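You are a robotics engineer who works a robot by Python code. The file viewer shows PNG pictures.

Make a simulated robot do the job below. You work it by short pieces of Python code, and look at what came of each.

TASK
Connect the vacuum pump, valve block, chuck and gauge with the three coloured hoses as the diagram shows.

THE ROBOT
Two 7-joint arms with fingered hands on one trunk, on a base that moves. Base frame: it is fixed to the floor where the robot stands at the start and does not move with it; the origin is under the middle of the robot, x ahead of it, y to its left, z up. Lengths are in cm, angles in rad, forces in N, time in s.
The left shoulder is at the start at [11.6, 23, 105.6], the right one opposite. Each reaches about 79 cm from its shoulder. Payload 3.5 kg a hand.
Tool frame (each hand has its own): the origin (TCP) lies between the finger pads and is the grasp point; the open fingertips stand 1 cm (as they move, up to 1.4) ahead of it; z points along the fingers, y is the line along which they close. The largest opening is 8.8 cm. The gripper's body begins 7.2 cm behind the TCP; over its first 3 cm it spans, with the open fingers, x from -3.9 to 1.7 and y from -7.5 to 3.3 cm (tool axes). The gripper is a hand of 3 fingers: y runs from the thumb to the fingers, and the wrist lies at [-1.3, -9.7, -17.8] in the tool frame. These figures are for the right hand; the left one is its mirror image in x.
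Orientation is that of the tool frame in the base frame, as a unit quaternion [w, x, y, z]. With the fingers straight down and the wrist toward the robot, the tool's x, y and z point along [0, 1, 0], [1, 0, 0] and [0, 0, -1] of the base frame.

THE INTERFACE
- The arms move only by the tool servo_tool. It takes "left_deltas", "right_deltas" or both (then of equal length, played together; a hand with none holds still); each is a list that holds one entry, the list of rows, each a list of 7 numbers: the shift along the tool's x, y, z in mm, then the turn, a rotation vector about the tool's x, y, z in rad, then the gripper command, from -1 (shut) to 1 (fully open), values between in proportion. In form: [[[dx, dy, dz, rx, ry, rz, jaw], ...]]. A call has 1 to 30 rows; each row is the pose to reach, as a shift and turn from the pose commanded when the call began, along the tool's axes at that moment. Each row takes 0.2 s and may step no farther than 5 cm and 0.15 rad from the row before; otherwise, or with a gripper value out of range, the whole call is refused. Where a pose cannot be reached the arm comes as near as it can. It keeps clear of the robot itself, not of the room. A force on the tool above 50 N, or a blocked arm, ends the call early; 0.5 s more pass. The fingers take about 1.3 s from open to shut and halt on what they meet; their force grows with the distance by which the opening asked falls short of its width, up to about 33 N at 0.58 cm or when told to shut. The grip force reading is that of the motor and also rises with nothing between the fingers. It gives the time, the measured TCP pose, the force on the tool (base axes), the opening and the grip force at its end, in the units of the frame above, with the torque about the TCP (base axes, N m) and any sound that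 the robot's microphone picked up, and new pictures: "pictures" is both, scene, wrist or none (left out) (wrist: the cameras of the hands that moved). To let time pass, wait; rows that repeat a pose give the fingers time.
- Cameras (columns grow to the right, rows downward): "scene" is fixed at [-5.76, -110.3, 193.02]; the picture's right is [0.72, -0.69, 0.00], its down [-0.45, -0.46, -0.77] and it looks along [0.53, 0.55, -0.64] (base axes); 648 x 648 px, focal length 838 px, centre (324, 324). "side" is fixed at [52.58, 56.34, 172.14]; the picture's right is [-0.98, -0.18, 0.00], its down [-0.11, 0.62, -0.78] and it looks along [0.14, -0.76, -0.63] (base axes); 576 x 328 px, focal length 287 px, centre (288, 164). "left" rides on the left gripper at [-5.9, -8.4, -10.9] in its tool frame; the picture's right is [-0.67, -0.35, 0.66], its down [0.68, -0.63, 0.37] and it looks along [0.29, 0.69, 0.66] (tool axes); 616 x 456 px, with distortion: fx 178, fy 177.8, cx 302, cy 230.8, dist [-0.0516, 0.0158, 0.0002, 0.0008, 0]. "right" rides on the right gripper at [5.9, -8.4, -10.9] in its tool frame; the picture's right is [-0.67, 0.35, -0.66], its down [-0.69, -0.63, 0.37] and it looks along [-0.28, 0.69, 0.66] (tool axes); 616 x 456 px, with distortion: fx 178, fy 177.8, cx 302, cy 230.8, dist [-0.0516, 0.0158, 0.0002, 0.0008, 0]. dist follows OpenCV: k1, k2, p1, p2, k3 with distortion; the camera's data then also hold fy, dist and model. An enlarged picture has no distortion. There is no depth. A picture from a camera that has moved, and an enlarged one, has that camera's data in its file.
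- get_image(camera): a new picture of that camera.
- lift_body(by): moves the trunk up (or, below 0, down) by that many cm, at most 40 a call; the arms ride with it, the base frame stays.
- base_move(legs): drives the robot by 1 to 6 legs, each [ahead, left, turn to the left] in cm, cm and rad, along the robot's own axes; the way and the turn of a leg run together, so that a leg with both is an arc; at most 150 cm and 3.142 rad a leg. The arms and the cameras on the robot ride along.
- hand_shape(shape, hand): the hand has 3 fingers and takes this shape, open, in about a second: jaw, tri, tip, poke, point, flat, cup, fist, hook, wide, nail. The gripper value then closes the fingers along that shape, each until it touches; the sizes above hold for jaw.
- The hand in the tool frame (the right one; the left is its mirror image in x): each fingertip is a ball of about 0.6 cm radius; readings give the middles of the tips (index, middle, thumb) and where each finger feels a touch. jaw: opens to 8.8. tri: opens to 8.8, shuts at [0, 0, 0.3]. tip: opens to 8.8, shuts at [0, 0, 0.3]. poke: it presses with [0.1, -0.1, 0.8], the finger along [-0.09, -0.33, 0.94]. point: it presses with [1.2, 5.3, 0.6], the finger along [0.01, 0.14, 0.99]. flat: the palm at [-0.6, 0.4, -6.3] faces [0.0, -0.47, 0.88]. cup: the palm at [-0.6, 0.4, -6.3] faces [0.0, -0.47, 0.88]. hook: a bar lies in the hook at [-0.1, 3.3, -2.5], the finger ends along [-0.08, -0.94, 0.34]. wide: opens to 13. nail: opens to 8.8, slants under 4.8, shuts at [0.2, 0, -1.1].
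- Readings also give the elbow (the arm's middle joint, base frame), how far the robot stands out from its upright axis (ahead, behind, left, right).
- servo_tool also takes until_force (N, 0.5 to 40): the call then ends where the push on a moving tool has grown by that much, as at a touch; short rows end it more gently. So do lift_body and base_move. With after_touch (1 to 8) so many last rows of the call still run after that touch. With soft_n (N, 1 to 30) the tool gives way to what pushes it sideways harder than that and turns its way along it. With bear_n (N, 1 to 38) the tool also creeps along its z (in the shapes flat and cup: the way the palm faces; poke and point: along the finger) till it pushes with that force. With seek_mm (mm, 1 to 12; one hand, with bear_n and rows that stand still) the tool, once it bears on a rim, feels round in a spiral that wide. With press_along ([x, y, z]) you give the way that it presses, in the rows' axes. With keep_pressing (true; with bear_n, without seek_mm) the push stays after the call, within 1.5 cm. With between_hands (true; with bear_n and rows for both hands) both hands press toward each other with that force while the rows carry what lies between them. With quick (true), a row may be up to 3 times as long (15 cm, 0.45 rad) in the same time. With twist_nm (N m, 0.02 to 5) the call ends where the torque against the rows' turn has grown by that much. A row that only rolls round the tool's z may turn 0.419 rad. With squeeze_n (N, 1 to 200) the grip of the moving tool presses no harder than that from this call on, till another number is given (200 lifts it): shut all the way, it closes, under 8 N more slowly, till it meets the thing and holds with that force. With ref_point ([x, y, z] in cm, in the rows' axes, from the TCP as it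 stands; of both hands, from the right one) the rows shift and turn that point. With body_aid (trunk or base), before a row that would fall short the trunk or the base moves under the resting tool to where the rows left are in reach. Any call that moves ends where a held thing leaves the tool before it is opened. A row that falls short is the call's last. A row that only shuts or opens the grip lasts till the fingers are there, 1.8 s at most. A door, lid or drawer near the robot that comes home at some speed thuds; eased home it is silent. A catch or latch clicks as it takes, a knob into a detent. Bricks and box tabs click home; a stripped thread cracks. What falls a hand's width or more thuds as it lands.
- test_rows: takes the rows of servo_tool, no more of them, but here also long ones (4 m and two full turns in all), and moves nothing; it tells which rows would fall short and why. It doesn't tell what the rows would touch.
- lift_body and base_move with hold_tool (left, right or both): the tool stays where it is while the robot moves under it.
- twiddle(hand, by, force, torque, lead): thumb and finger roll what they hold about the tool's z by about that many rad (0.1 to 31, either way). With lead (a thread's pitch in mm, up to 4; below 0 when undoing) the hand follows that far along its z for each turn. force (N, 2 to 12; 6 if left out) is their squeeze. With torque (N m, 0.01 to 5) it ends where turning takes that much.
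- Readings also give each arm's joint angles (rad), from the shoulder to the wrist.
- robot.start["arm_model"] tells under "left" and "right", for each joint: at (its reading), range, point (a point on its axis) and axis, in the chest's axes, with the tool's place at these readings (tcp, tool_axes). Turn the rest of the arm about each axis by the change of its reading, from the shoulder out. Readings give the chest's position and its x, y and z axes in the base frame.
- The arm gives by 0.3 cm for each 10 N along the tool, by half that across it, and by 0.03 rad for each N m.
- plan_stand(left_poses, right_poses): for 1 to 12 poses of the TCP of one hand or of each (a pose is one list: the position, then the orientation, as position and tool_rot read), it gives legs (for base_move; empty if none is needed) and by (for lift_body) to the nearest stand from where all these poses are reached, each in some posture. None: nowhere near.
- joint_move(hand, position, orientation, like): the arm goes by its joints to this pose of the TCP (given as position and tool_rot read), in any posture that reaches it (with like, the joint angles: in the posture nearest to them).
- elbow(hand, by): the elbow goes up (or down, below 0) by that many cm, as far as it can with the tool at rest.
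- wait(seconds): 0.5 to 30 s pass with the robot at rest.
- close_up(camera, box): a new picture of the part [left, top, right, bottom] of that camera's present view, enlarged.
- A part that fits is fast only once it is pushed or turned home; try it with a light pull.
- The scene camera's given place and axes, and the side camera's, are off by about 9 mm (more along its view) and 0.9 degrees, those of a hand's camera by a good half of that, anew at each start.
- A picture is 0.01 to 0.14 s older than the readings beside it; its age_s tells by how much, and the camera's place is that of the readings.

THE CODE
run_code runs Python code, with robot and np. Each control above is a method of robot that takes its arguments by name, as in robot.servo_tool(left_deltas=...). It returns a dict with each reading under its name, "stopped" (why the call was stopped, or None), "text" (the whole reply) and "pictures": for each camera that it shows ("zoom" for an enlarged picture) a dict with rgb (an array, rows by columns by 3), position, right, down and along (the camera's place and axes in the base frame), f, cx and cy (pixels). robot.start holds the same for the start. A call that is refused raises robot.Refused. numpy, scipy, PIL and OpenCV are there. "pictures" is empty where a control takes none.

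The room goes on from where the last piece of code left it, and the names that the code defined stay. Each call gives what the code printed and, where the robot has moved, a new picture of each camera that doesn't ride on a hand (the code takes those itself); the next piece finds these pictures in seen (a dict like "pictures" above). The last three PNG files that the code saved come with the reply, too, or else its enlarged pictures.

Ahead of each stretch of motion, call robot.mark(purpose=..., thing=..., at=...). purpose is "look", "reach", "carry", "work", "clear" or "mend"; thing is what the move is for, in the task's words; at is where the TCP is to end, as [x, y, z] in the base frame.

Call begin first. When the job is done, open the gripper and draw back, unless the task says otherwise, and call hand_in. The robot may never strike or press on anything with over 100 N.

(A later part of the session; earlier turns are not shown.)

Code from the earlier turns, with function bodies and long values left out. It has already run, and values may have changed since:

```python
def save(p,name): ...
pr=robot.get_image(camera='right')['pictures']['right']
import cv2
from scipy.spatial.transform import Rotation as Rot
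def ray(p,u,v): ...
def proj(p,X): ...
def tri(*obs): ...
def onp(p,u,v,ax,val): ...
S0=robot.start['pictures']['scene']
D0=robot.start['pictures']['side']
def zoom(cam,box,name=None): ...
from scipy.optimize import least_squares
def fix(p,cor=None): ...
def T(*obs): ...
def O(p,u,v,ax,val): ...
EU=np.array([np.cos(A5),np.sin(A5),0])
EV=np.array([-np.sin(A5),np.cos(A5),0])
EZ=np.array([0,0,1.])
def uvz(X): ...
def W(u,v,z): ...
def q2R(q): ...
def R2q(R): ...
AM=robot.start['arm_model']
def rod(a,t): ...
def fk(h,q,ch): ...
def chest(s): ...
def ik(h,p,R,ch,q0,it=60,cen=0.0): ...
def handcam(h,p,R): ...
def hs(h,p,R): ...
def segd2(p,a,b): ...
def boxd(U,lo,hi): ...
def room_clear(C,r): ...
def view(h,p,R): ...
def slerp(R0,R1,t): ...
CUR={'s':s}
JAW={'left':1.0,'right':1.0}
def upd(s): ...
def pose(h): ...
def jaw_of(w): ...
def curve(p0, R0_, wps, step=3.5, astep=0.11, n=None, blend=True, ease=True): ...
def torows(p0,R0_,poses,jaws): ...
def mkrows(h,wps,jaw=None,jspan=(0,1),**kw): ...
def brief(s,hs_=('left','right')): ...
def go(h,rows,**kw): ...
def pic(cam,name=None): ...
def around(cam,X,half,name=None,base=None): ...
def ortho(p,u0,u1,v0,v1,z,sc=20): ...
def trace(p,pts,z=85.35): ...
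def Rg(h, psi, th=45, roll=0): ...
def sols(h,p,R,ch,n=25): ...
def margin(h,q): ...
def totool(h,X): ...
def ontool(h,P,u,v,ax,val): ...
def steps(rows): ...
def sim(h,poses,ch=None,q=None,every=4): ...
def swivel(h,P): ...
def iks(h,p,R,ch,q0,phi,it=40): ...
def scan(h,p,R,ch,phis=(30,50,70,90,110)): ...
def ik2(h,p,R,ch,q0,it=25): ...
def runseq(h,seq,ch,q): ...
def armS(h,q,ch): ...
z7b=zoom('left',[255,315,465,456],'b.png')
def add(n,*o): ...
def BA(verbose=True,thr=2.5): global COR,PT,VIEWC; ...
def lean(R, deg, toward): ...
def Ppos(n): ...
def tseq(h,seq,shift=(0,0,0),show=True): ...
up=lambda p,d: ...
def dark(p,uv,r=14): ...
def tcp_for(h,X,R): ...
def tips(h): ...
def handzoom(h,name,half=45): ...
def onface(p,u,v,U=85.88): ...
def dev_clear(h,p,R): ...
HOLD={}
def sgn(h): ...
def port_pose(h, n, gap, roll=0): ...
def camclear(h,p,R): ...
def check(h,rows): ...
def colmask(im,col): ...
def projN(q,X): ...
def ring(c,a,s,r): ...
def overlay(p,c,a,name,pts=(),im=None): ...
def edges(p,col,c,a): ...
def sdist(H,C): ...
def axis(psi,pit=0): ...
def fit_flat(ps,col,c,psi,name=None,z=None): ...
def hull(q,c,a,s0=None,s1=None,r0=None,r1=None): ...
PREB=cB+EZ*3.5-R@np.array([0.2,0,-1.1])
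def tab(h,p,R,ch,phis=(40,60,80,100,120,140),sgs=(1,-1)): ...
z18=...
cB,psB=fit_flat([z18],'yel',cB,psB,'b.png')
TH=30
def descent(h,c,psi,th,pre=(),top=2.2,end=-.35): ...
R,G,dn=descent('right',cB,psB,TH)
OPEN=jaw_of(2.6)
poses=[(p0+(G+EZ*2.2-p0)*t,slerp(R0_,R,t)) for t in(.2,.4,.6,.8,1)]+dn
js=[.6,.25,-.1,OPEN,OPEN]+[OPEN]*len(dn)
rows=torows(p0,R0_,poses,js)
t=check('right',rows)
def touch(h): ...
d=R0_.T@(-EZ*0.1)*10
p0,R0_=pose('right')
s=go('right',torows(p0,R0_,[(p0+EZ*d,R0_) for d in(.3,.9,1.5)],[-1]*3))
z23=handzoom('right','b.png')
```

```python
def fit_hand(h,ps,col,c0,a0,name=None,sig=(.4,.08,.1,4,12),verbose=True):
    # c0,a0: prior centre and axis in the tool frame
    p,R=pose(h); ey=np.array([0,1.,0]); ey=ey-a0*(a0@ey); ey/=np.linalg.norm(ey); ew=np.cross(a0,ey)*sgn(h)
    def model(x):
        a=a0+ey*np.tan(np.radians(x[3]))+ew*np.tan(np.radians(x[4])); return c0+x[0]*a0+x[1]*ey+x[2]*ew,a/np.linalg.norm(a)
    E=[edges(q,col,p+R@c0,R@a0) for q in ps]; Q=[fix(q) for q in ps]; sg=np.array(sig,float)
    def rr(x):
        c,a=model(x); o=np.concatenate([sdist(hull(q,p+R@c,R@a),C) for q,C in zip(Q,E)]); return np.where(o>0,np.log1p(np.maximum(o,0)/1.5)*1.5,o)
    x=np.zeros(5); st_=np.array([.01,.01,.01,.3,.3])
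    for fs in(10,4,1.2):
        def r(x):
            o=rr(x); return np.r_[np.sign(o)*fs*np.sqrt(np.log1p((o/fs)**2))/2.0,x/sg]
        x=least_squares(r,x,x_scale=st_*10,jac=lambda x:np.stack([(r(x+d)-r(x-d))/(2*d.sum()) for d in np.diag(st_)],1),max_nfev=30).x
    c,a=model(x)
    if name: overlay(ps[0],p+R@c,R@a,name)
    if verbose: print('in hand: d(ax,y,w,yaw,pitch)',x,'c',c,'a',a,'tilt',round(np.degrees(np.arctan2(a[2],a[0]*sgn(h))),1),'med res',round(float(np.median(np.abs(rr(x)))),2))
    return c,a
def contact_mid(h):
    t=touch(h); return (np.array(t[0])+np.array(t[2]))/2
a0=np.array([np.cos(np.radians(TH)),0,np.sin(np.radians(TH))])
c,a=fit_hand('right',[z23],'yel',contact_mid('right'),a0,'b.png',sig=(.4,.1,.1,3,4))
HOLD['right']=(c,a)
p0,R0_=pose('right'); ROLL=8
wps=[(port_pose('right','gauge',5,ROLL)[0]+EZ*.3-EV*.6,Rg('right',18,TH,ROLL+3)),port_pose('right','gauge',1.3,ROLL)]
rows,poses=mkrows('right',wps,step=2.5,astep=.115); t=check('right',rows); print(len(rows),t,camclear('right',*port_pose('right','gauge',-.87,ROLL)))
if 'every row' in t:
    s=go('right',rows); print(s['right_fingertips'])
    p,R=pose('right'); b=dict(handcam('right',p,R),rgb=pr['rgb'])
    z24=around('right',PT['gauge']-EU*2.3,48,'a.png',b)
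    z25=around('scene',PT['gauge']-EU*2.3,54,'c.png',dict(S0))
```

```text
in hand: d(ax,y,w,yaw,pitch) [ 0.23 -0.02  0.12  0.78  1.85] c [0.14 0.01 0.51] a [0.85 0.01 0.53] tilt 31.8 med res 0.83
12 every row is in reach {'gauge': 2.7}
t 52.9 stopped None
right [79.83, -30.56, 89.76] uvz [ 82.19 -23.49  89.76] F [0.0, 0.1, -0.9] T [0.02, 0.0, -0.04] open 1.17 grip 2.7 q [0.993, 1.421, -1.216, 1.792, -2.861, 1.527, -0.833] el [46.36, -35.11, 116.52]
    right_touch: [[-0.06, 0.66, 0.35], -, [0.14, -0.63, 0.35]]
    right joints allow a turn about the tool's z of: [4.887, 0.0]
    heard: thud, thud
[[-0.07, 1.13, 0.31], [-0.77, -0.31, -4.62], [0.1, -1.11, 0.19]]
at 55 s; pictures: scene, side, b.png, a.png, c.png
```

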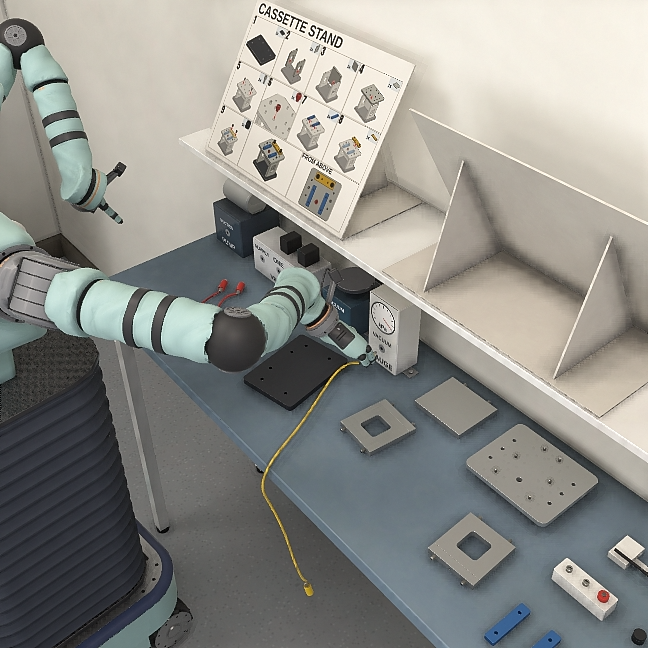

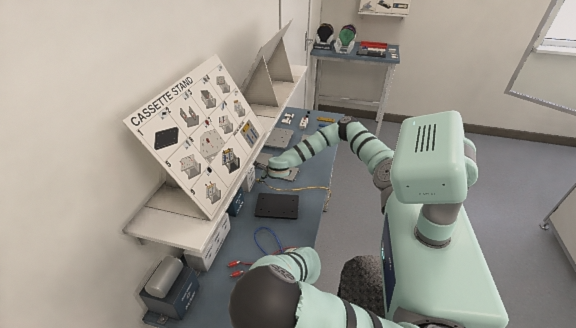

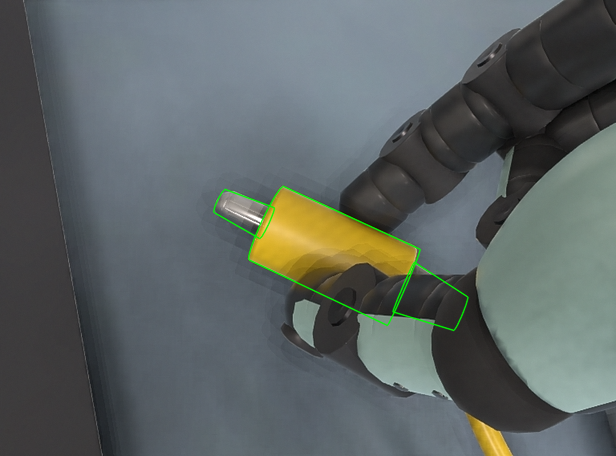

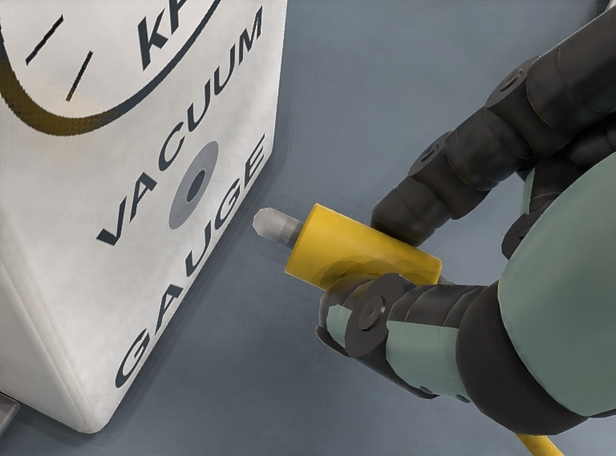

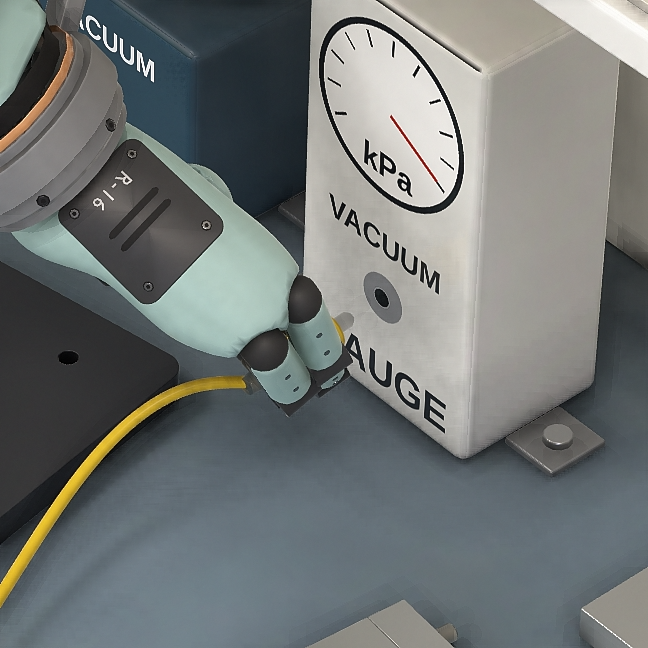

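```python
s=upd(robot.wait(seconds=0.5)); brief(s,('right',)); print(s['right_fingertips'])
p,R=pose('right'); b=dict(handcam('right',p,R),rgb=pr['rgb'])
z26=around('right',PT['gauge']-EU*2.3,48,None,b); z27=around('scene',PT['gauge']-EU*2.3,54,'c.png',dict(S0))
hp=dark(z26,(196,186),22); print('hole',hp,proj(fix(z26),PT['gauge']))
c,a=fit_hand('right',[z26],'yel',contact_mid('right')+a0*.2+np.array([-.04,0,.07]),HOLD['right'][1],None,sig=(.4,.08,.08,4,12))
im=overlay(z26,p+R@c,R@a,'a.png',[PT['gauge']]); overlay(z27,p+R@c,R@a,'b.png',[PT['gauge']])
print('tip',uvz(p+R@(c+2.2*a)),'axis',uvz(R@a),'port',uvz(PT['gauge']))
print('tri tip',[uvz(x) if i==0 else x for i,x in enumerate(T((z24,254,217),(z25,351,317)))],'tri port',[uvz(x) if i==0 else x for i,x in enumerate(T((z26,*hp[:2]),(z27,381,297)))])
```

```text
t 59.9 stopped None
right [79.81, -30.55, 89.77] uvz [ 82.17 -23.48  89.77] F [-0.1, -0.1, 0.9] T [-0.02, 0.0, -0.01] open 1.17 grip 3.4 q [0.993, 1.421, -1.216, 1.792, -2.861, 1.525, -0.834] el [46.36, -35.11, 116.52]
    left_mean force: [0.52, -0.04, -0.05]
    right_mean force: [-0.36, 0.03, 0.02]
    right_touch: [[0.04, 0.62, 0.38], -, [0.11, -0.58, 0.3]]
[[-0.07, 1.13, 0.31], [-0.77, -0.31, -4.62], [0.1, -1.11, 0.19]]
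hole (np.float64(195.83064516129033), np.float64(185.61290322580646), np.int64(248)) [197.9  180.37]
in hand: d(ax,y,w,yaw,pitch) [-0.17 -0.05  0.09  0.17  1.18] c [ 0.02 -0.03  0.5 ] a [0.84 0.02 0.54] tilt 33.0 med res 0.64
tip [ 84.64 -23.39  89.32] axis [ 1.   -0.   -0.02] port [ 85.99 -23.46  89.52]
tri tip [array([ 84.75, -23.37,  89.29]), array([0.01, 0.01])] tri port [array([ 86.  , -23.38,  89.44]), array([0.01, 0.01])]
at 62 s; pictures: scene, side, c.png, a.png, b.png
```

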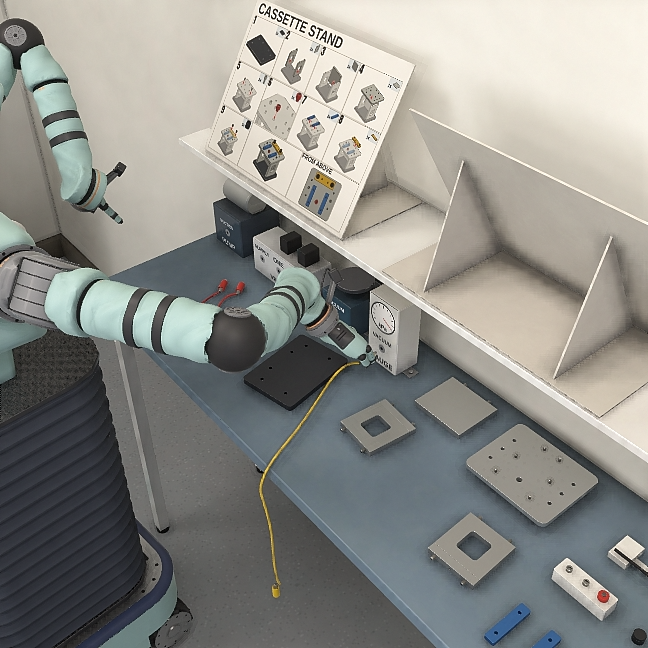

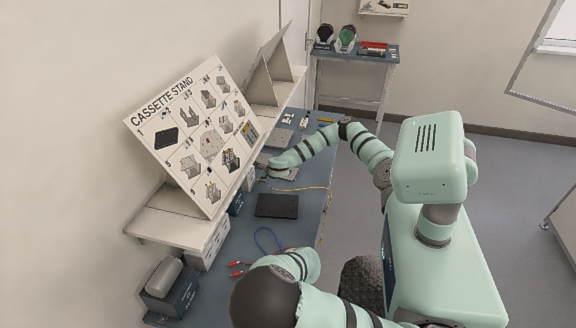

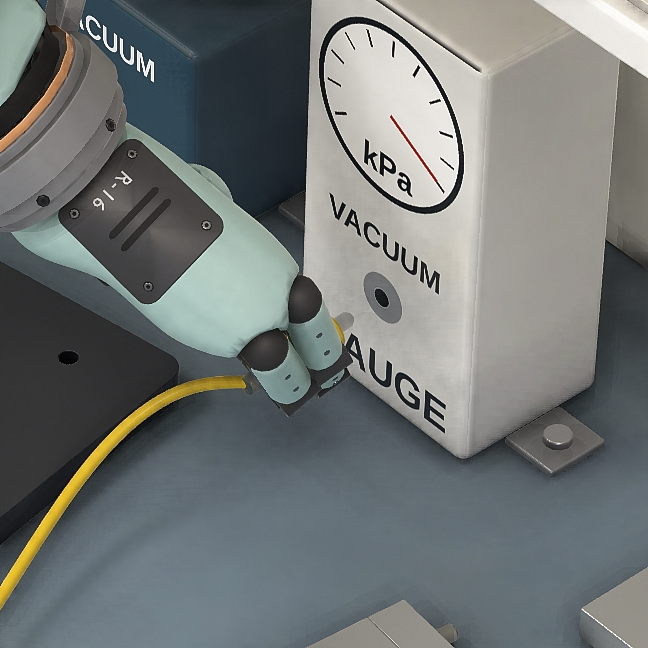

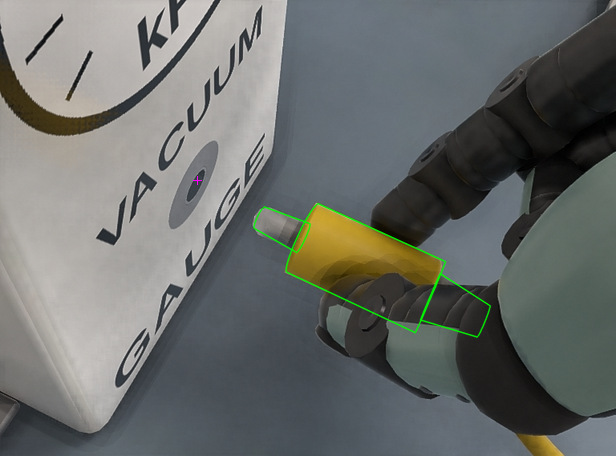

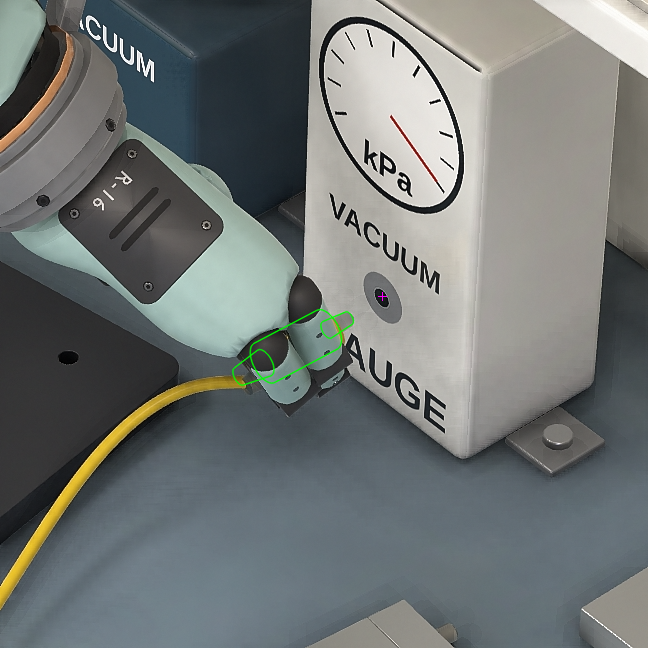

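```python
HOLD['right']=(c,a)
p0,R0_=pose('right'); off=EZ*0.15
poses=[(p0+off+EU*d,R0_) for d in(.4,.8,1.1,1.35,1.6,1.8,2.0,2.15,2.3)]
rows=torows(p0,R0_,poses,[-1]*len(poses))
robot.mark(purpose='work',thing='yellow hose plug into the gauge port',at=[float(x) for x in p0+off+EU*2.12])
s=go('right',rows,until_force=4); print(s['right_fingertips']); print('moved',uvz(pose('right')[0]-p0))
p,R=pose('right'); b=dict(handcam('right',p,R),rgb=pr['rgb'])
z28=around('right',PT['gauge']-EU*1.5,48,'a.png',b); z29=around('scene',PT['gauge']-EU*2.3,54,'b.png',dict(S0))
```

```text
t 65.0 stopped stopped in row 8 (right hand): the held thing left the tool; the commanded pose is now the measured one
right [81.72, -30.56, 89.91] uvz [ 84.07 -23.32  89.91] F [-0.1, 1.3, 0.4] T [0.02, 0.0, 0.0] open 0.81 grip 5.2 q [1.021, 1.375, -1.213, 1.71, -2.843, 1.517, -0.876] el [47.6, -34.48, 115.93]
    right joints allow a turn about the tool's z of: [4.887, -0.175]
    stopped in row 8 (right hand): the held thing left the tool; the commanded pose is now the measured one
[[0.06, 0.51, 0.2], [-0.74, -0.32, -4.73], [0.11, -0.48, 0.03]]
moved [1.9  0.16 0.14]
at 67 s; pictures: scene, side, a.png, b.png
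```

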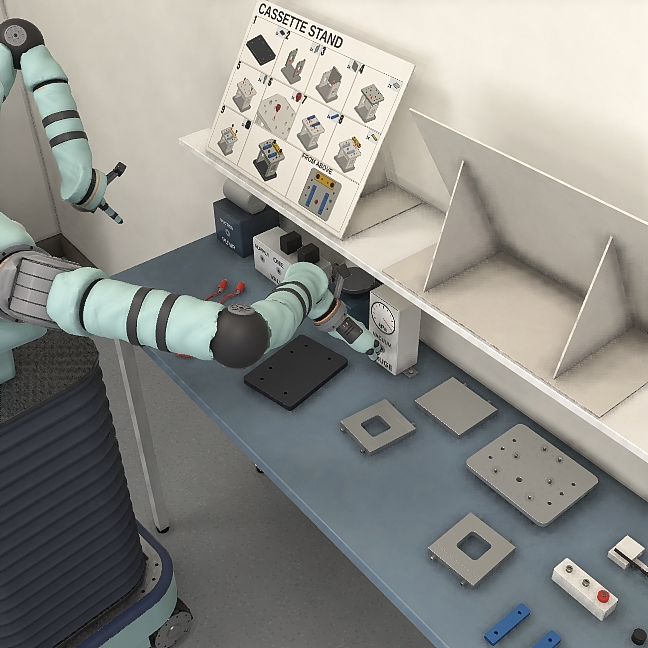

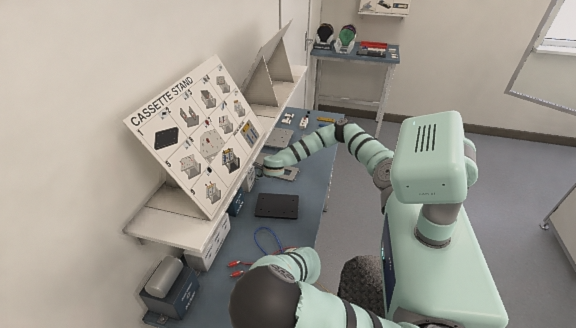

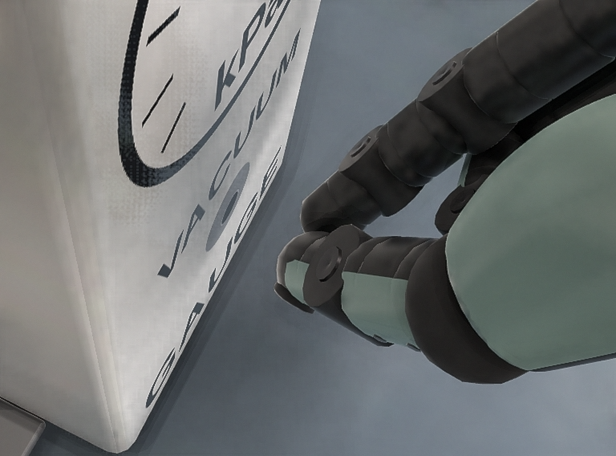

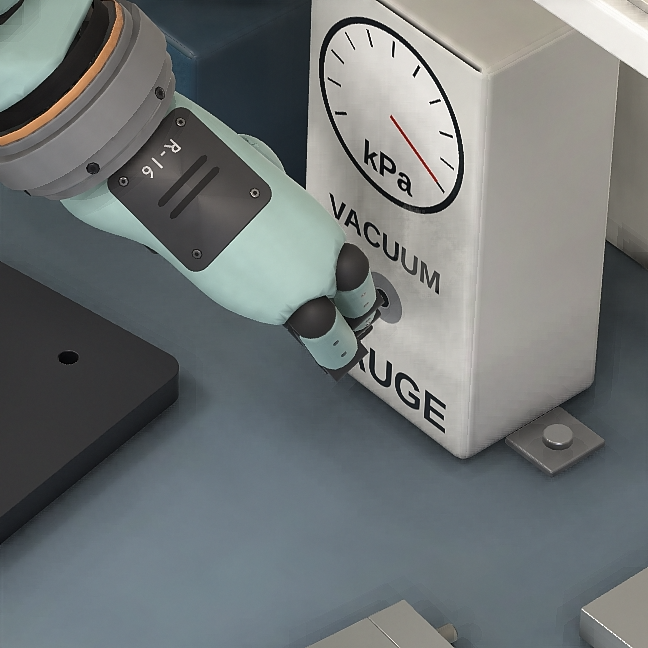

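```python
print(proj(fix(S0),(55,-35,0)),proj(fix(D0),(55,-35,0)),proj(fix(D0),(50,-35,0)))
z30=zoom('side',[280,150,400,260],'a.png'); p31=pic('right','b.png'); p32=pic('left','c.png')
for nm,q in(('scene',pic('scene')),('side',z30),('right',p31),('left',p32)):
    m=colmask(q['rgb'],'yel'); n,lab,stt,cen=cv2.connectedComponentsWithStats(m.astype(np.uint8)); print(nm,[(cen[i].round(0).tolist(),int(stt[i,4])) for i in range(1,n) if stt[i,4]>4][:12])
print(CUR['s']['text'])
```

```text
[299.28 698.81] [308.53 286.53] [316.52 287.92]
scene [([375.0, 139.0], 5), ([356.0, 141.0], 31), ([276.0, 148.0], 41), ([325.0, 180.0], 144)]
side []
right [([439.0, 126.0], 146)]
left [([206.0, 68.0], 36), ([233.0, 82.0], 11), ([33.0, 181.0], 42), ([39.0, 185.0], 29)]
time: 65.0
left_position: [64.29, 32.71, 100.01]
left_tool_rot: [0.266, -0.086, 0.96, 0.025]
left_ft_force: [0.6, -0.2, -0.1]
left_ft_torque: [0.01, 0.01, 0.0]
left_opening: 8.78
left_grasp_force: 0.0
left_shape: tip
left_fingertips: [[-0.06, 4.86, 0.22], [0.61, -0.36, -3.98], [0.01, -5.01, 0.1]]
left_joint angles: [2.262, 0.625, -2.086, 2.302, 2.211, -1.845, -1.868]
left_elbow: [58.26, 40.51, 136.47]
right_position: [81.72, -30.56, 89.91]
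right_tool_rot: [-0.058, 0.958, -0.057, 0.276]
right_ft_force: [-0.1, 1.3, 0.4]
right_ft_torque: [0.02, 0.0, 0.0]
right_opening: 0.81
right_grasp_force: 5.2
right_shape: tip
right_fingertips: [[0.06, 0.51, 0.2], [-0.74, -0.32, -4.73], [0.11, -0.48, 0.03]]
right_joint angles: [1.021, 1.375, -1.213, 1.71, -2.843, 1.517, -0.876]
right_elbow: [47.6, -34.48, 115.93]
right joints allow a turn about the tool's z of: [4.887, -0.175]
trunk travel left (down, up): [-25.0, 20.4]
robot x, y, heading: [26.78, 15.32, 0.008]
stands out: [56.0, 24.5, 32.2, 57.1]
chest position: [27.22, 15.52, 117.34]
chest axes: [[0.9934, 0.0064, -0.1143], [-0.0062, 1.0, 0.0013], [0.1143, -0.0006, 0.9934]]
stopped in row 8 (right hand): the held thing left the tool; the commanded pose is now the measured one
at 67 s; pictures: a.png, b.png, c.png
```

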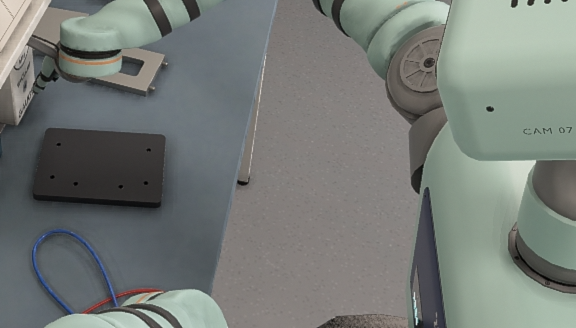

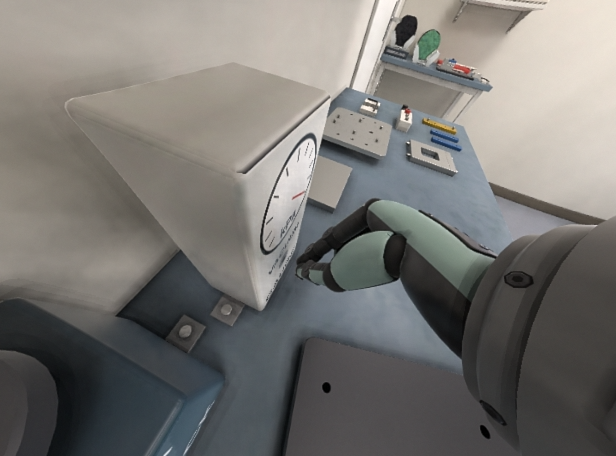

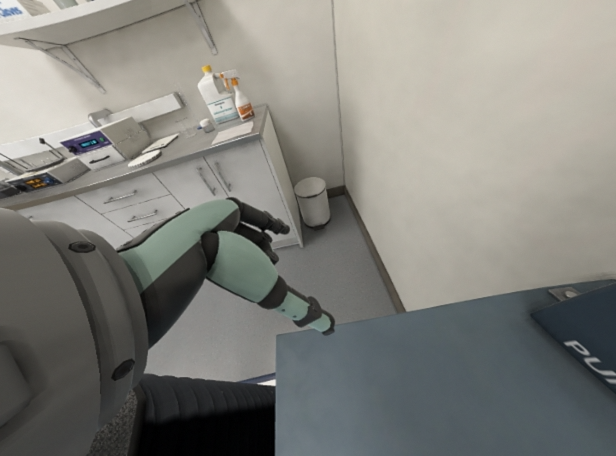

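```python
Rd=q2R([0,0.7071,0.7071,0])
for nm,Rx in(('z down',Rd),('arm axis down',lean(Rd,0,0)),('mid',slerp(Rd,lean(Rd,0,0),.75))):
    for z in(1,6,10,14,18,24):
        try: r=robot.plan_stand(right_poses=[[20.,-40.,float(z),*R2q(Rx)]]); print(nm,z,r['text'].replace('\n',' | '))
        except robot.Refused as e: print(nm,z,'refused',e)
z33=zoom('side',[285,255,385,328],'a.png')
```

```text
z down 1 legs: None | by: None
z down 6 legs: None | by: None
z down 10 legs: None | by: None
z down 14 legs: None | by: None
z down 18 legs: None | by: None
z down 24 legs: [[-30.0, -30.0, 0.0]] | by: -20.0
arm axis down 1 legs: None | by: None
arm axis down 6 legs: None | by: None
arm axis down 10 legs: None | by: None
arm axis down 14 legs: None | by: None
arm axis down 18 legs: [[-22.5, -30.0, 0.0]] | by: -20.0
arm axis down 24 legs: [[-22.5, -30.0, 0.0]] | by: -20.0
mid 1 legs: None | by: None
mid 6 legs: None | by: None
mid 10 legs: None | by: None
mid 14 legs: None | by: None
mid 18 legs: [[-22.5, -30.0, 0.0]] | by: -20.0
mid 24 legs: [[-22.5, -30.0, 0.0]] | by: -20.0
at 67 s; pictures: scene, side, a.png
```

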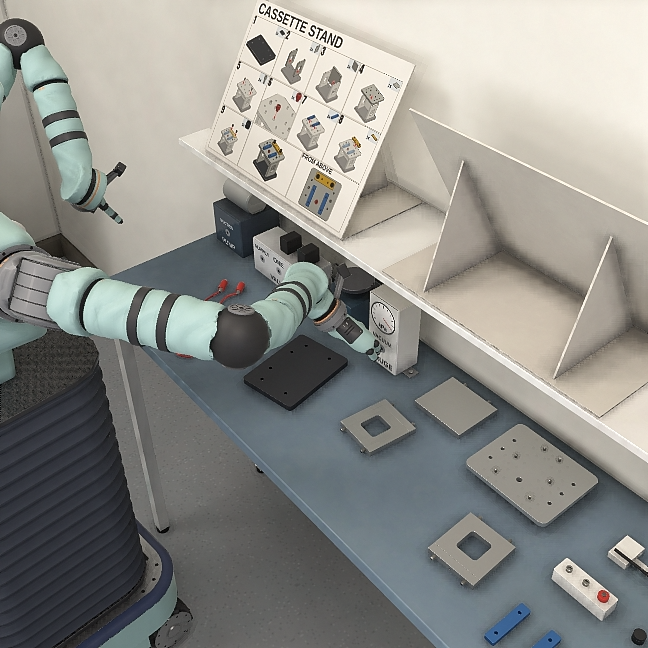

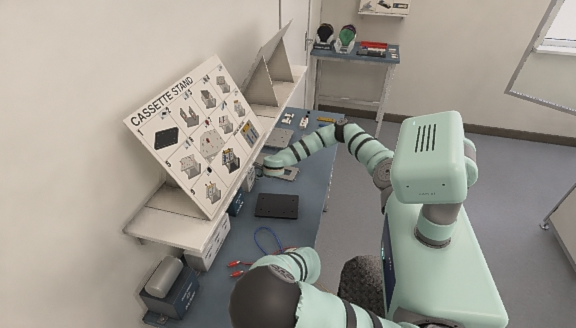

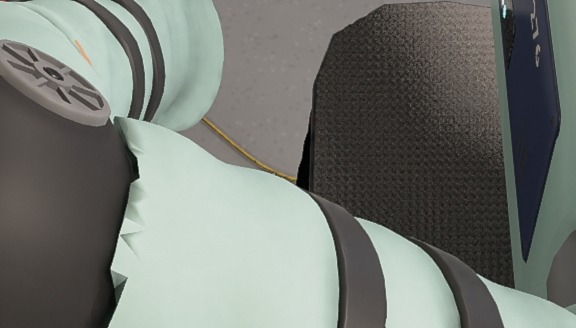

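```python
z33['cam']='side'; print(O(z33,203,119,2,.25),O(z33,296,179,2,.25))
k1=zoom('scene',[560,510,648,600],'a.png'); k2=zoom('side',[275,105,345,140],'b.png'); k3=zoom('right',[355,85,470,175],'c.png')
```

```text
[ 50.7  -39.01   0.25] [ 37.41 -32.74   0.25]
at 67 s; pictures: a.png, b.png, c.png
```

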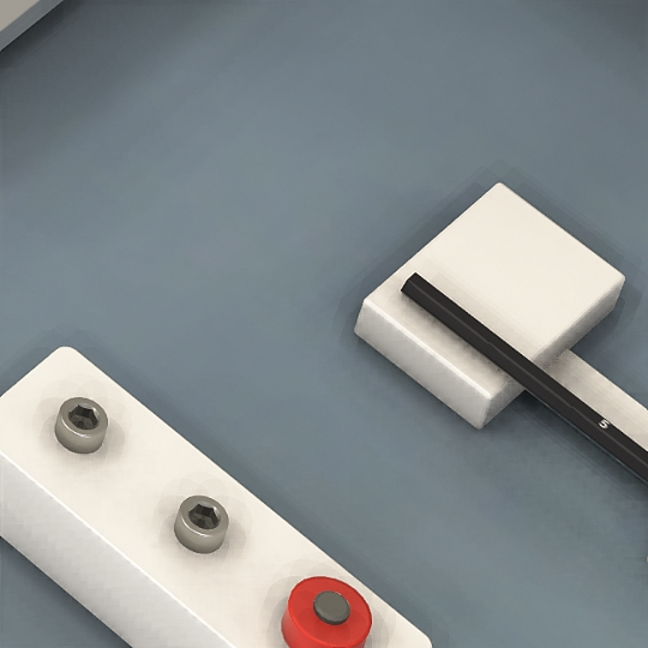

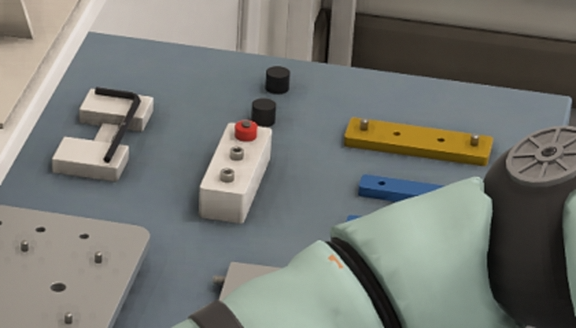

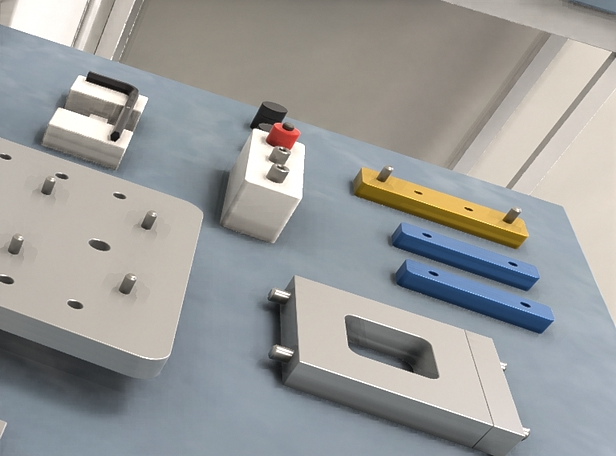

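```python
def TT_(*o): X,e=T(*o); return X
ke=TT_((k1,408,283),(k2,107,158),(k3,114,135)); kc=TT_((k2,136,97),(k3,133,92)); ks=TT_((k2,96,91),(k3,89,76))
print('key',ke,kc,ks); kc=O(k2,136,97,2,ke[2]); ks=O(k2,96,91,2,ke[2]); print(kc,ks,np.linalg.norm(kc-ke),np.linalg.norm(ks-kc))
a_=O(k2,347,128,2,86.3); b_=O(k2,492,147,2,86.3); print('yellow bar',a_,b_,np.linalg.norm(a_-b_))
# arm length
m=AM['right']; best=0
for j4 in(.035,.1,.2,.3):
    q=np.array(m['at']); q[3]=j4; p,R,P,A=fk('right',q,(np.zeros(3),np.eye(3))); print(j4,np.linalg.norm(P[5]-P[1]), 'tcp-wrist',np.linalg.norm(p-P[5]))
k4=zoom('side',[300,10,410,73],'a.png')
```

```text
key [ 77.64 -85.13  86.36] [ 77.06 -94.5   86.18] [ 80.09 -94.69  86.26]
[ 77.09 -94.27  86.36] [ 80.12 -94.58  86.36] 9.152927827154421 3.047951196046088
yellow bar [ 61.48 -92.83  86.3 ] [ 51.1  -92.12  86.3 ] 10.408750621051077
0.035 58.799154929092005 tcp-wrist 20.292759792595977
0.1 58.922399138668496 tcp-wrist 20.29275979259598
0.2 58.99054513856998 tcp-wrist 20.292759792595984
0.3 58.911344068996016 tcp-wrist 20.292759792595977
at 67 s; pictures: a.png
```

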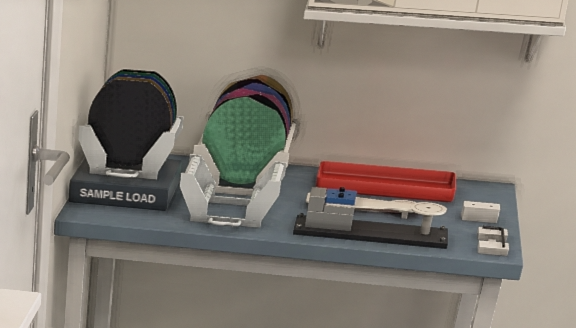

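```python
w=np.array([1.3,9.7,17.8]); w/=np.linalg.norm(w)
def arm_down(yaw):
    R=Rot.from_euler('z',yaw,degrees=True).as_matrix()@Rd; fa=R@w; ax=np.cross(fa,-EZ); return rod(ax/np.linalg.norm(ax),np.arccos(-fa[2]))@R
for z in(17,16,15,14,13,12):
    o=[]
    for yaw in(0,90):
        r=robot.plan_stand(right_poses=[[43.,-17.,float(z),*R2q(arm_down(yaw))]]); o.append(r['text'].replace('\n',' | '))
    print(z,o)
for z in(30,20,17,15,13,11):
    t=tseq('right',[('out',np.array([45,-35,100.]),arm_down(0)),('low',np.array([43,-18.,z]),arm_down(0))],show=False); print(z,t[-330:])
```

```text
17 ['legs: [[0.0, -7.5, 0.0]] | by: -20.0', 'legs: [[-7.5, -45.0, 0.0], [0.0, 0.0, 1.571]] | by: -20.0']
16 ['legs: None | by: None', 'legs: None | by: None']
15 ['legs: None | by: None', 'legs: None | by: None']
14 ['legs: None | by: None', 'legs: None | by: None']
13 ['legs: None | by: None', 'legs: None | by: None']
12 ['legs: None | by: None', 'legs: None | by: None']
30 right hand would fall short: row 1, 2 (row 1: joint 7 at its end (1 is at the shoulder); short by 5.9 cm and 0.279 rad; the last pose is in reach with the trunk moved by -15.0 cm; with body_aid the robot looks for a place from which the rows are in reach)
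20 right hand would fall short: row 1, 2 (row 1: joint 7 at its end (1 is at the shoulder); short by 5.9 cm and 0.279 rad; the last pose is in reach with the trunk moved by -20.0 cm; with body_aid the robot looks for a place from which the rows are in reach)
17 right hand would fall short: row 1, 2 (row 1: joint 7 at its end (1 is at the shoulder); short by 5.9 cm and 0.279 rad; the last pose is in reach with the trunk moved by -25.0 cm; with body_aid the robot looks for a place from which the rows are in reach)
15 right hand would fall short: row 1, 2 (row 1: joint 7 at its end (1 is at the shoulder); short by 5.9 cm and 0.279 rad; the last pose is in reach with the trunk moved by -25.0 cm; with body_aid the robot looks for a place from which the rows are in reach)
13 right hand would fall short: row 1, 2 (row 1: joint 7 at its end (1 is at the shoulder); short by 5.9 cm and 0.279 rad; the last pose is in reach with the trunk moved by -25.0 cm; with body_aid the robot looks for a place from which the rows are in reach)
11 right hand would fall short: row 1, 2 (row 1: joint 7 at its end (1 is at the shoulder); short by 5.9 cm and 0.279 rad; the last pose is in reach with the trunk moved by -25.0 cm; with body_aid the robot looks for a place from which the rows are in reach)
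at 67 s; pictures: scene, side
```

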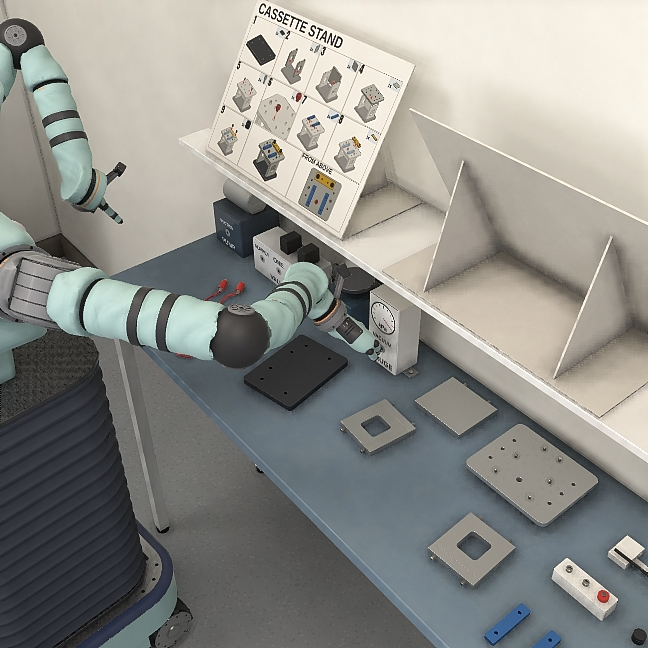

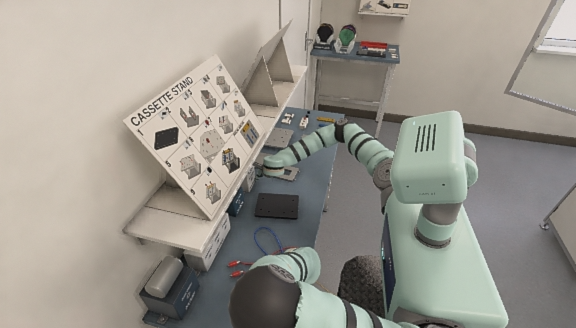

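```python
def reach25(x,y,z,R):
    t=tseq('right',[('low',np.array([x,y,z],float),R)],show=False); return ('trunk moved by' in t) or ('every row' in t) or ('another posture' in t),t
def lowest(x,y,R,lo=0,hi=16,n=6):
    if not reach25(x,y,hi,R)[0]: return None
    for i in range(n):
        m=(lo+hi)/2
        if reach25(x,y,m,R)[0]: hi=m
        else: lo=m
    return hi
for x in(38,46,54,60):
    print(x,[(y,lowest(x,y,arm_down(0))) for y in(-8,-13,-18)])
print(reach25(46,-10,5,arm_down(0))[1])
```

```text
38 [(-8, 11.75), (-13, 10.5), (-18, 7.75)]
46 [(-8, 11.75), (-13, 10.5), (-18, 7.5)]
54 [(-8, 7.5), (-13, 7.75), (-18, 8.25)]
60 [(-8, 8.75), (-13, 9.0), (-18, 9.75)]
right hand would fall short: row 1 (row 1: joint 3, 5 at its end (1 is at the shoulder); short by 76.4 cm and 1.553 rad; no clear posture reaches the last pose from here; with body_aid the robot looks for a place from which the rows are in reach)
at 67 s; pictures: scene, side
```

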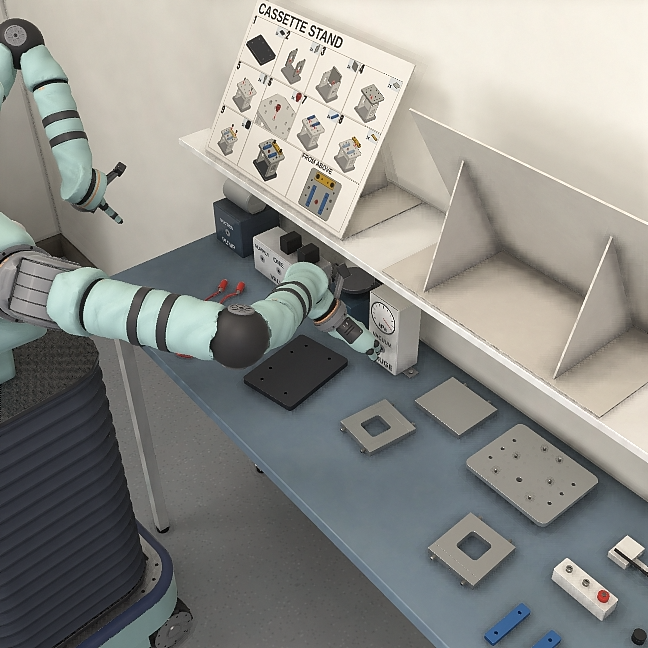

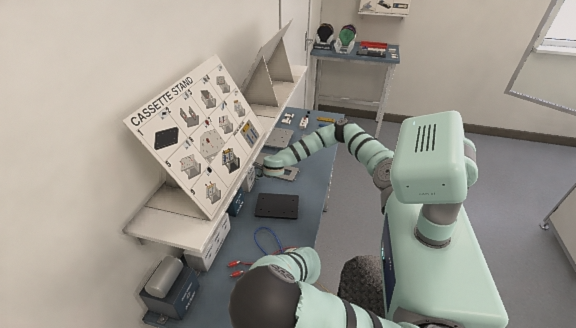

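```python
c0=chest(CUR['s'])
add('gauge',(z26,*hp[:2])); 
cRA,psRA=fit_flat([z7b],'red',PT['redA'],30); cRB,psRB=fit_flat([z7b],'red',PT['redB'],30)
cBA,psBA=fit_flat([z7b],'blue',PT['blueA'],145); cBB,psBB=fit_flat([z7b],'blue',PT['blueB'],145)
for by in(45,57):
    chx=(c0[0]+[0,by-15.3,0],c0[1]); print('base y',by)
    for n,p,R in(('redA',cRA,Rg('right',psRA,TH)),('pump',Ppos('pump'),Rg('right',0,TH,8)),('redB',cRB,Rg('right',psRB,TH)),('supply',Ppos('supply'),Rg('right',0,TH,8))):
        print('  ',n); tab('right',p,R,chx,(90,105,120,135),(1,))
for by in(25,35):
    chx=(c0[0]+[0,by-15.3,0],c0[1]); print('base y',by)
    for n,p,R in(('blueA',cBA,Rg('right',psBA,TH)),('two',Ppos('two'),Rg('right',0,TH,8)),('blueB',cBB,Rg('right',psBB,TH)),('chuck',Ppos('chuck'),Rg('right',0,TH,8))):
        print('  ',n); tab('right',p,R,chx,(75,90,105,120),(1,))
```

```text
fit red [76.33 17.14 85.72] psi 39.3 med res 0.29
fit red [78.73 14.08 85.72] psi 38.7 med res 0.38
fit blue [62.56 14.85 85.72] psi 142.4 med res 0.52
fit blue [60.18 11.76 85.72] psi 142.6 med res 0.38
base y 45
   redA
      90:[0.6 1.3 -0.8|3.1 1.4 -1.3|z108] 105:[0.9 1.4 -1.3|3.1 1.3 -1.0|z113] 120:[1.3 1.4 -1.8|-3.1 1.2 -0.7|z118] 135:[1.6 1.3 -2.3|3.1 1.1 -0.4|z123]
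   pump
      90:[1.3 0.8 -1.3|-3.1 2.0 -0.9|z111] 105:[1.5 0.8 -1.6|-2.8 1.8 -0.7|z116] 120:[1.7 0.8 -1.9|-2.5 1.6 -0.5|z120] 135:[1.8 0.7 -2.1|-2.3 1.4 -0.4|z124]
   redB
      90:[0.5 1.3 -0.8|-3.1 1.2 -1.3|z108] 105:[0.8 1.4 -1.2|-3.1 1.1 -1.0|z113] 120:[1.3 1.4 -1.7|-3.1 1.0 -0.7|z118] 135:[1.6 1.3 -2.2|-3.1 0.9 -0.4|z122]
   supply
      90:[1.1 1.1 -1.1|-3.0 1.8 -1.0|z111] 105:[1.3 1.1 -1.5|-2.8 1.6 -0.8|z116] 120:[1.6 1.1 -1.9|-2.6 1.4 -0.6|z120] 135:[1.8 1.0 -2.2|-2.4 1.2 -0.4|z124]
base y 57
   redA
      90:[0.2 1.3 -0.4|-2.9 1.0 -1.5|z108] 105:[0.5 1.5 -0.8|-2.9 0.9 -1.2|z113] 120:[0.9 1.6 -1.4|-3.0 0.8 -0.9|z118] 135:[1.5 1.5 -2.1|-3.1 0.7 -0.5|z122]
   pump
      90:[1.1 1.0 -1.1|-3.0 1.8 -1.0|z111] 105:[1.3 1.1 -1.5|-2.8 1.7 -0.8|z116] 120:[1.6 1.1 -1.9|-2.6 1.5 -0.6|z120] 135:[1.8 1.0 -2.2|-2.4 1.2 -0.4|z124]
   redB
      90:[0.3 1.3 -0.5|-2.8 0.9 -1.6|z108] 105:[0.5 1.4 -0.8|-2.8 0.8 -1.3|z113] 120:[0.9 1.5 -1.4|-2.8 0.6 -0.9|z117] 135:[1.4 1.5 -2.1|-3.0 0.6 -0.5|z121]
   supply
      90:[0.9 1.2 -0.9|-2.9 1.5 -1.2|z111] 105:[1.1 1.3 -1.3|-2.7 1.4 -1.0|z115] 120:[1.4 1.3 -1.8|-2.5 1.2 -0.8|z119] 135:[1.7 1.2 -2.2|-2.3 1.0 -0.6|z123]
base y 25
   blueA
      75:[0.5 1.1 -0.6|-1.8 1.1 2.8|z102] 90:[0.7 1.2 -0.9|-1.6 0.8 2.8|z108] 105:[1.0 1.3 -1.4|-1.3 0.5 2.8|z113] 120:[1.4 1.3 -1.9|-0.8 0.3 2.5|z118]
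   two
      75:[1.0 0.9 -0.9|2.9 2.2 -1.2|z106] 90:[1.2 1.0 -1.2|-3.1 2.0 -1.0|z111] 105:[1.4 1.0 -1.5|-2.8 1.8 -0.7|z116] 120:[1.6 1.0 -1.9|-2.6 1.6 -0.5|z121]
   blueB
      75:[0.3 1.1 -0.5|-1.8 1.1 2.7|z102] 90:[0.5 1.3 -0.8|-1.6 0.9 2.7|z108] 105:[0.8 1.4 -1.2|-1.3 0.6 2.7|z113] 120:[1.3 1.4 -1.8|-0.8 0.4 2.4|z118]
   chuck
      75:[0.7 1.1 -0.6|3.0 1.9 -1.3|z106] 90:[0.9 1.2 -1.0|-3.0 1.8 -1.1|z111] 105:[1.2 1.3 -1.4|-2.8 1.6 -0.9|z116] 120:[1.5 1.3 -1.8|-2.6 1.4 -0.6|z121]
base y 35
   blueA
      75:[0.2 1.1 -0.3|-1.7 1.3 2.4|z103] 90:[0.4 1.3 -0.6|-1.4 1.1 2.4|z108] 105:[0.6 1.4 -1.0|-1.1 0.8 2.3|z113] 120:[1.1 1.5 -1.6|-0.7 0.7 2.1|z118]
   two
      75:[0.8 1.0 -0.7|3.0 2.0 -1.3|z106] 90:[1.0 1.1 -1.1|-3.0 1.8 -1.1|z111] 105:[1.3 1.2 -1.4|-2.8 1.6 -0.8|z116] 120:[1.5 1.2 -1.8|-2.6 1.4 -0.6|z120]
   blueB
      75:[0.1 1.1 -0.2|-1.7 1.4 2.3|z103] 90:[0.2 1.3 -0.4|-1.4 1.1 2.3|z108] 105:[0.4 1.5 -0.8|-1.1 0.9 2.2|z113] 120:[0.9 1.6 -1.4|-0.8 0.7 2.0|z118]
   chuck
      75:[0.6 1.1 -0.5|-3.1 1.6 -1.4|z106] 90:[0.8 1.3 -0.8|-2.9 1.5 -1.2|z111] 105:[1.0 1.4 -1.2|-2.7 1.3 -1.0|z115] 120:[1.4 1.4 -1.7|-2.5 1.2 -0.8|z120]
at 67 s; pictures: none, as the robot has not moved
```

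```python
p0,R0_=pose('right')
wps=[(W(78,-22,93),Rg('right',12,TH,16)),(W(68,-16,98),Rg('right',55,TH,18)),(W(60,-12,99),Rg('right',88,TH,8))]
rows,poses=mkrows('right',wps,jaw=OPEN,step=3,astep=.115); t=check('right',rows); print(len(rows),t)
if 'every row' in t:
    robot.mark(purpose='clear',thing='gauge',at=[float(x) for x in wps[-1][0]])
    s=go('right',rows)
    p33=pic('right','a.png'); print(proj(fix(p33),(44,-35,0)))
    z34=around('right',(44,-33,0),70,'b.png',p33)
```

```text
17 every row is in reach
t 70.4 stopped None
right [58.74, -17.32, 99.02] uvz [ 60.03 -12.13  99.02] F [0.7, 0.6, -0.1] T [0.01, 0.03, -0.03] open 2.71 grip 0.0 q [0.887, 2.251, -1.292, 2.47, -1.354, 0.244, -2.548] el [28.26, -34.22, 132.64]
    right joints allow a turn about the tool's z of: [0.0, 0.0]
[292.88 383.73]
at 70 s; pictures: scene, side, a.png, b.png
```

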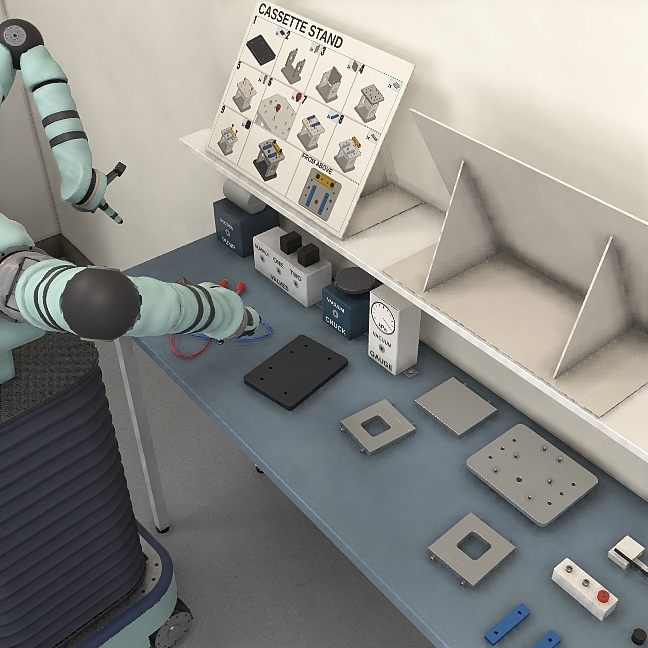

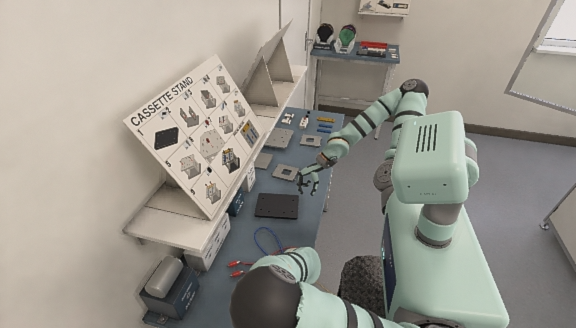

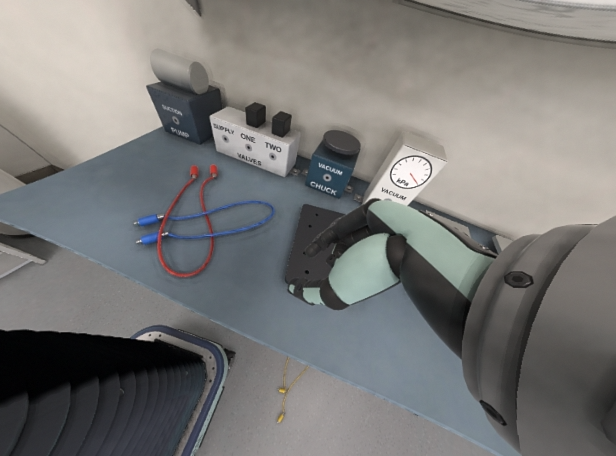

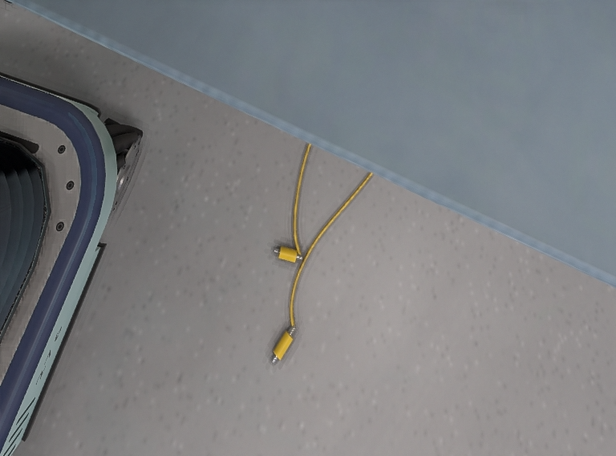

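```python
for n,uv,z in(('plug1',(287,254),.7),('pin1',(274,251),.7),('plug2',(284,345),.7),('pin2',(273,362),.7),('leg1',(309,145),.2),('leg2',(372,174),.2),('base corner',(143,133),5),('base side',(103,246),5)): print(n,O(z34,*uv,2,z))
print(CUR['s']['robot x, y, heading'])
```

```text
plug1 [ 40.24 -30.36   0.7 ]
pin1 [ 40.06 -28.33   0.7 ]
plug2 [ 31.1  -33.18   0.7 ]
pin2 [ 29.18 -32.25   0.7 ]
leg1 [ 53.89 -29.41   0.2 ]
leg2 [ 53.02 -40.79   0.2 ]
base corner [48.24 -3.44  5.  ]
base side [35.01 -4.43  5.  ]
[26.78, 15.32, 0.008]
at 70 s; pictures: none, as the robot has not moved
```

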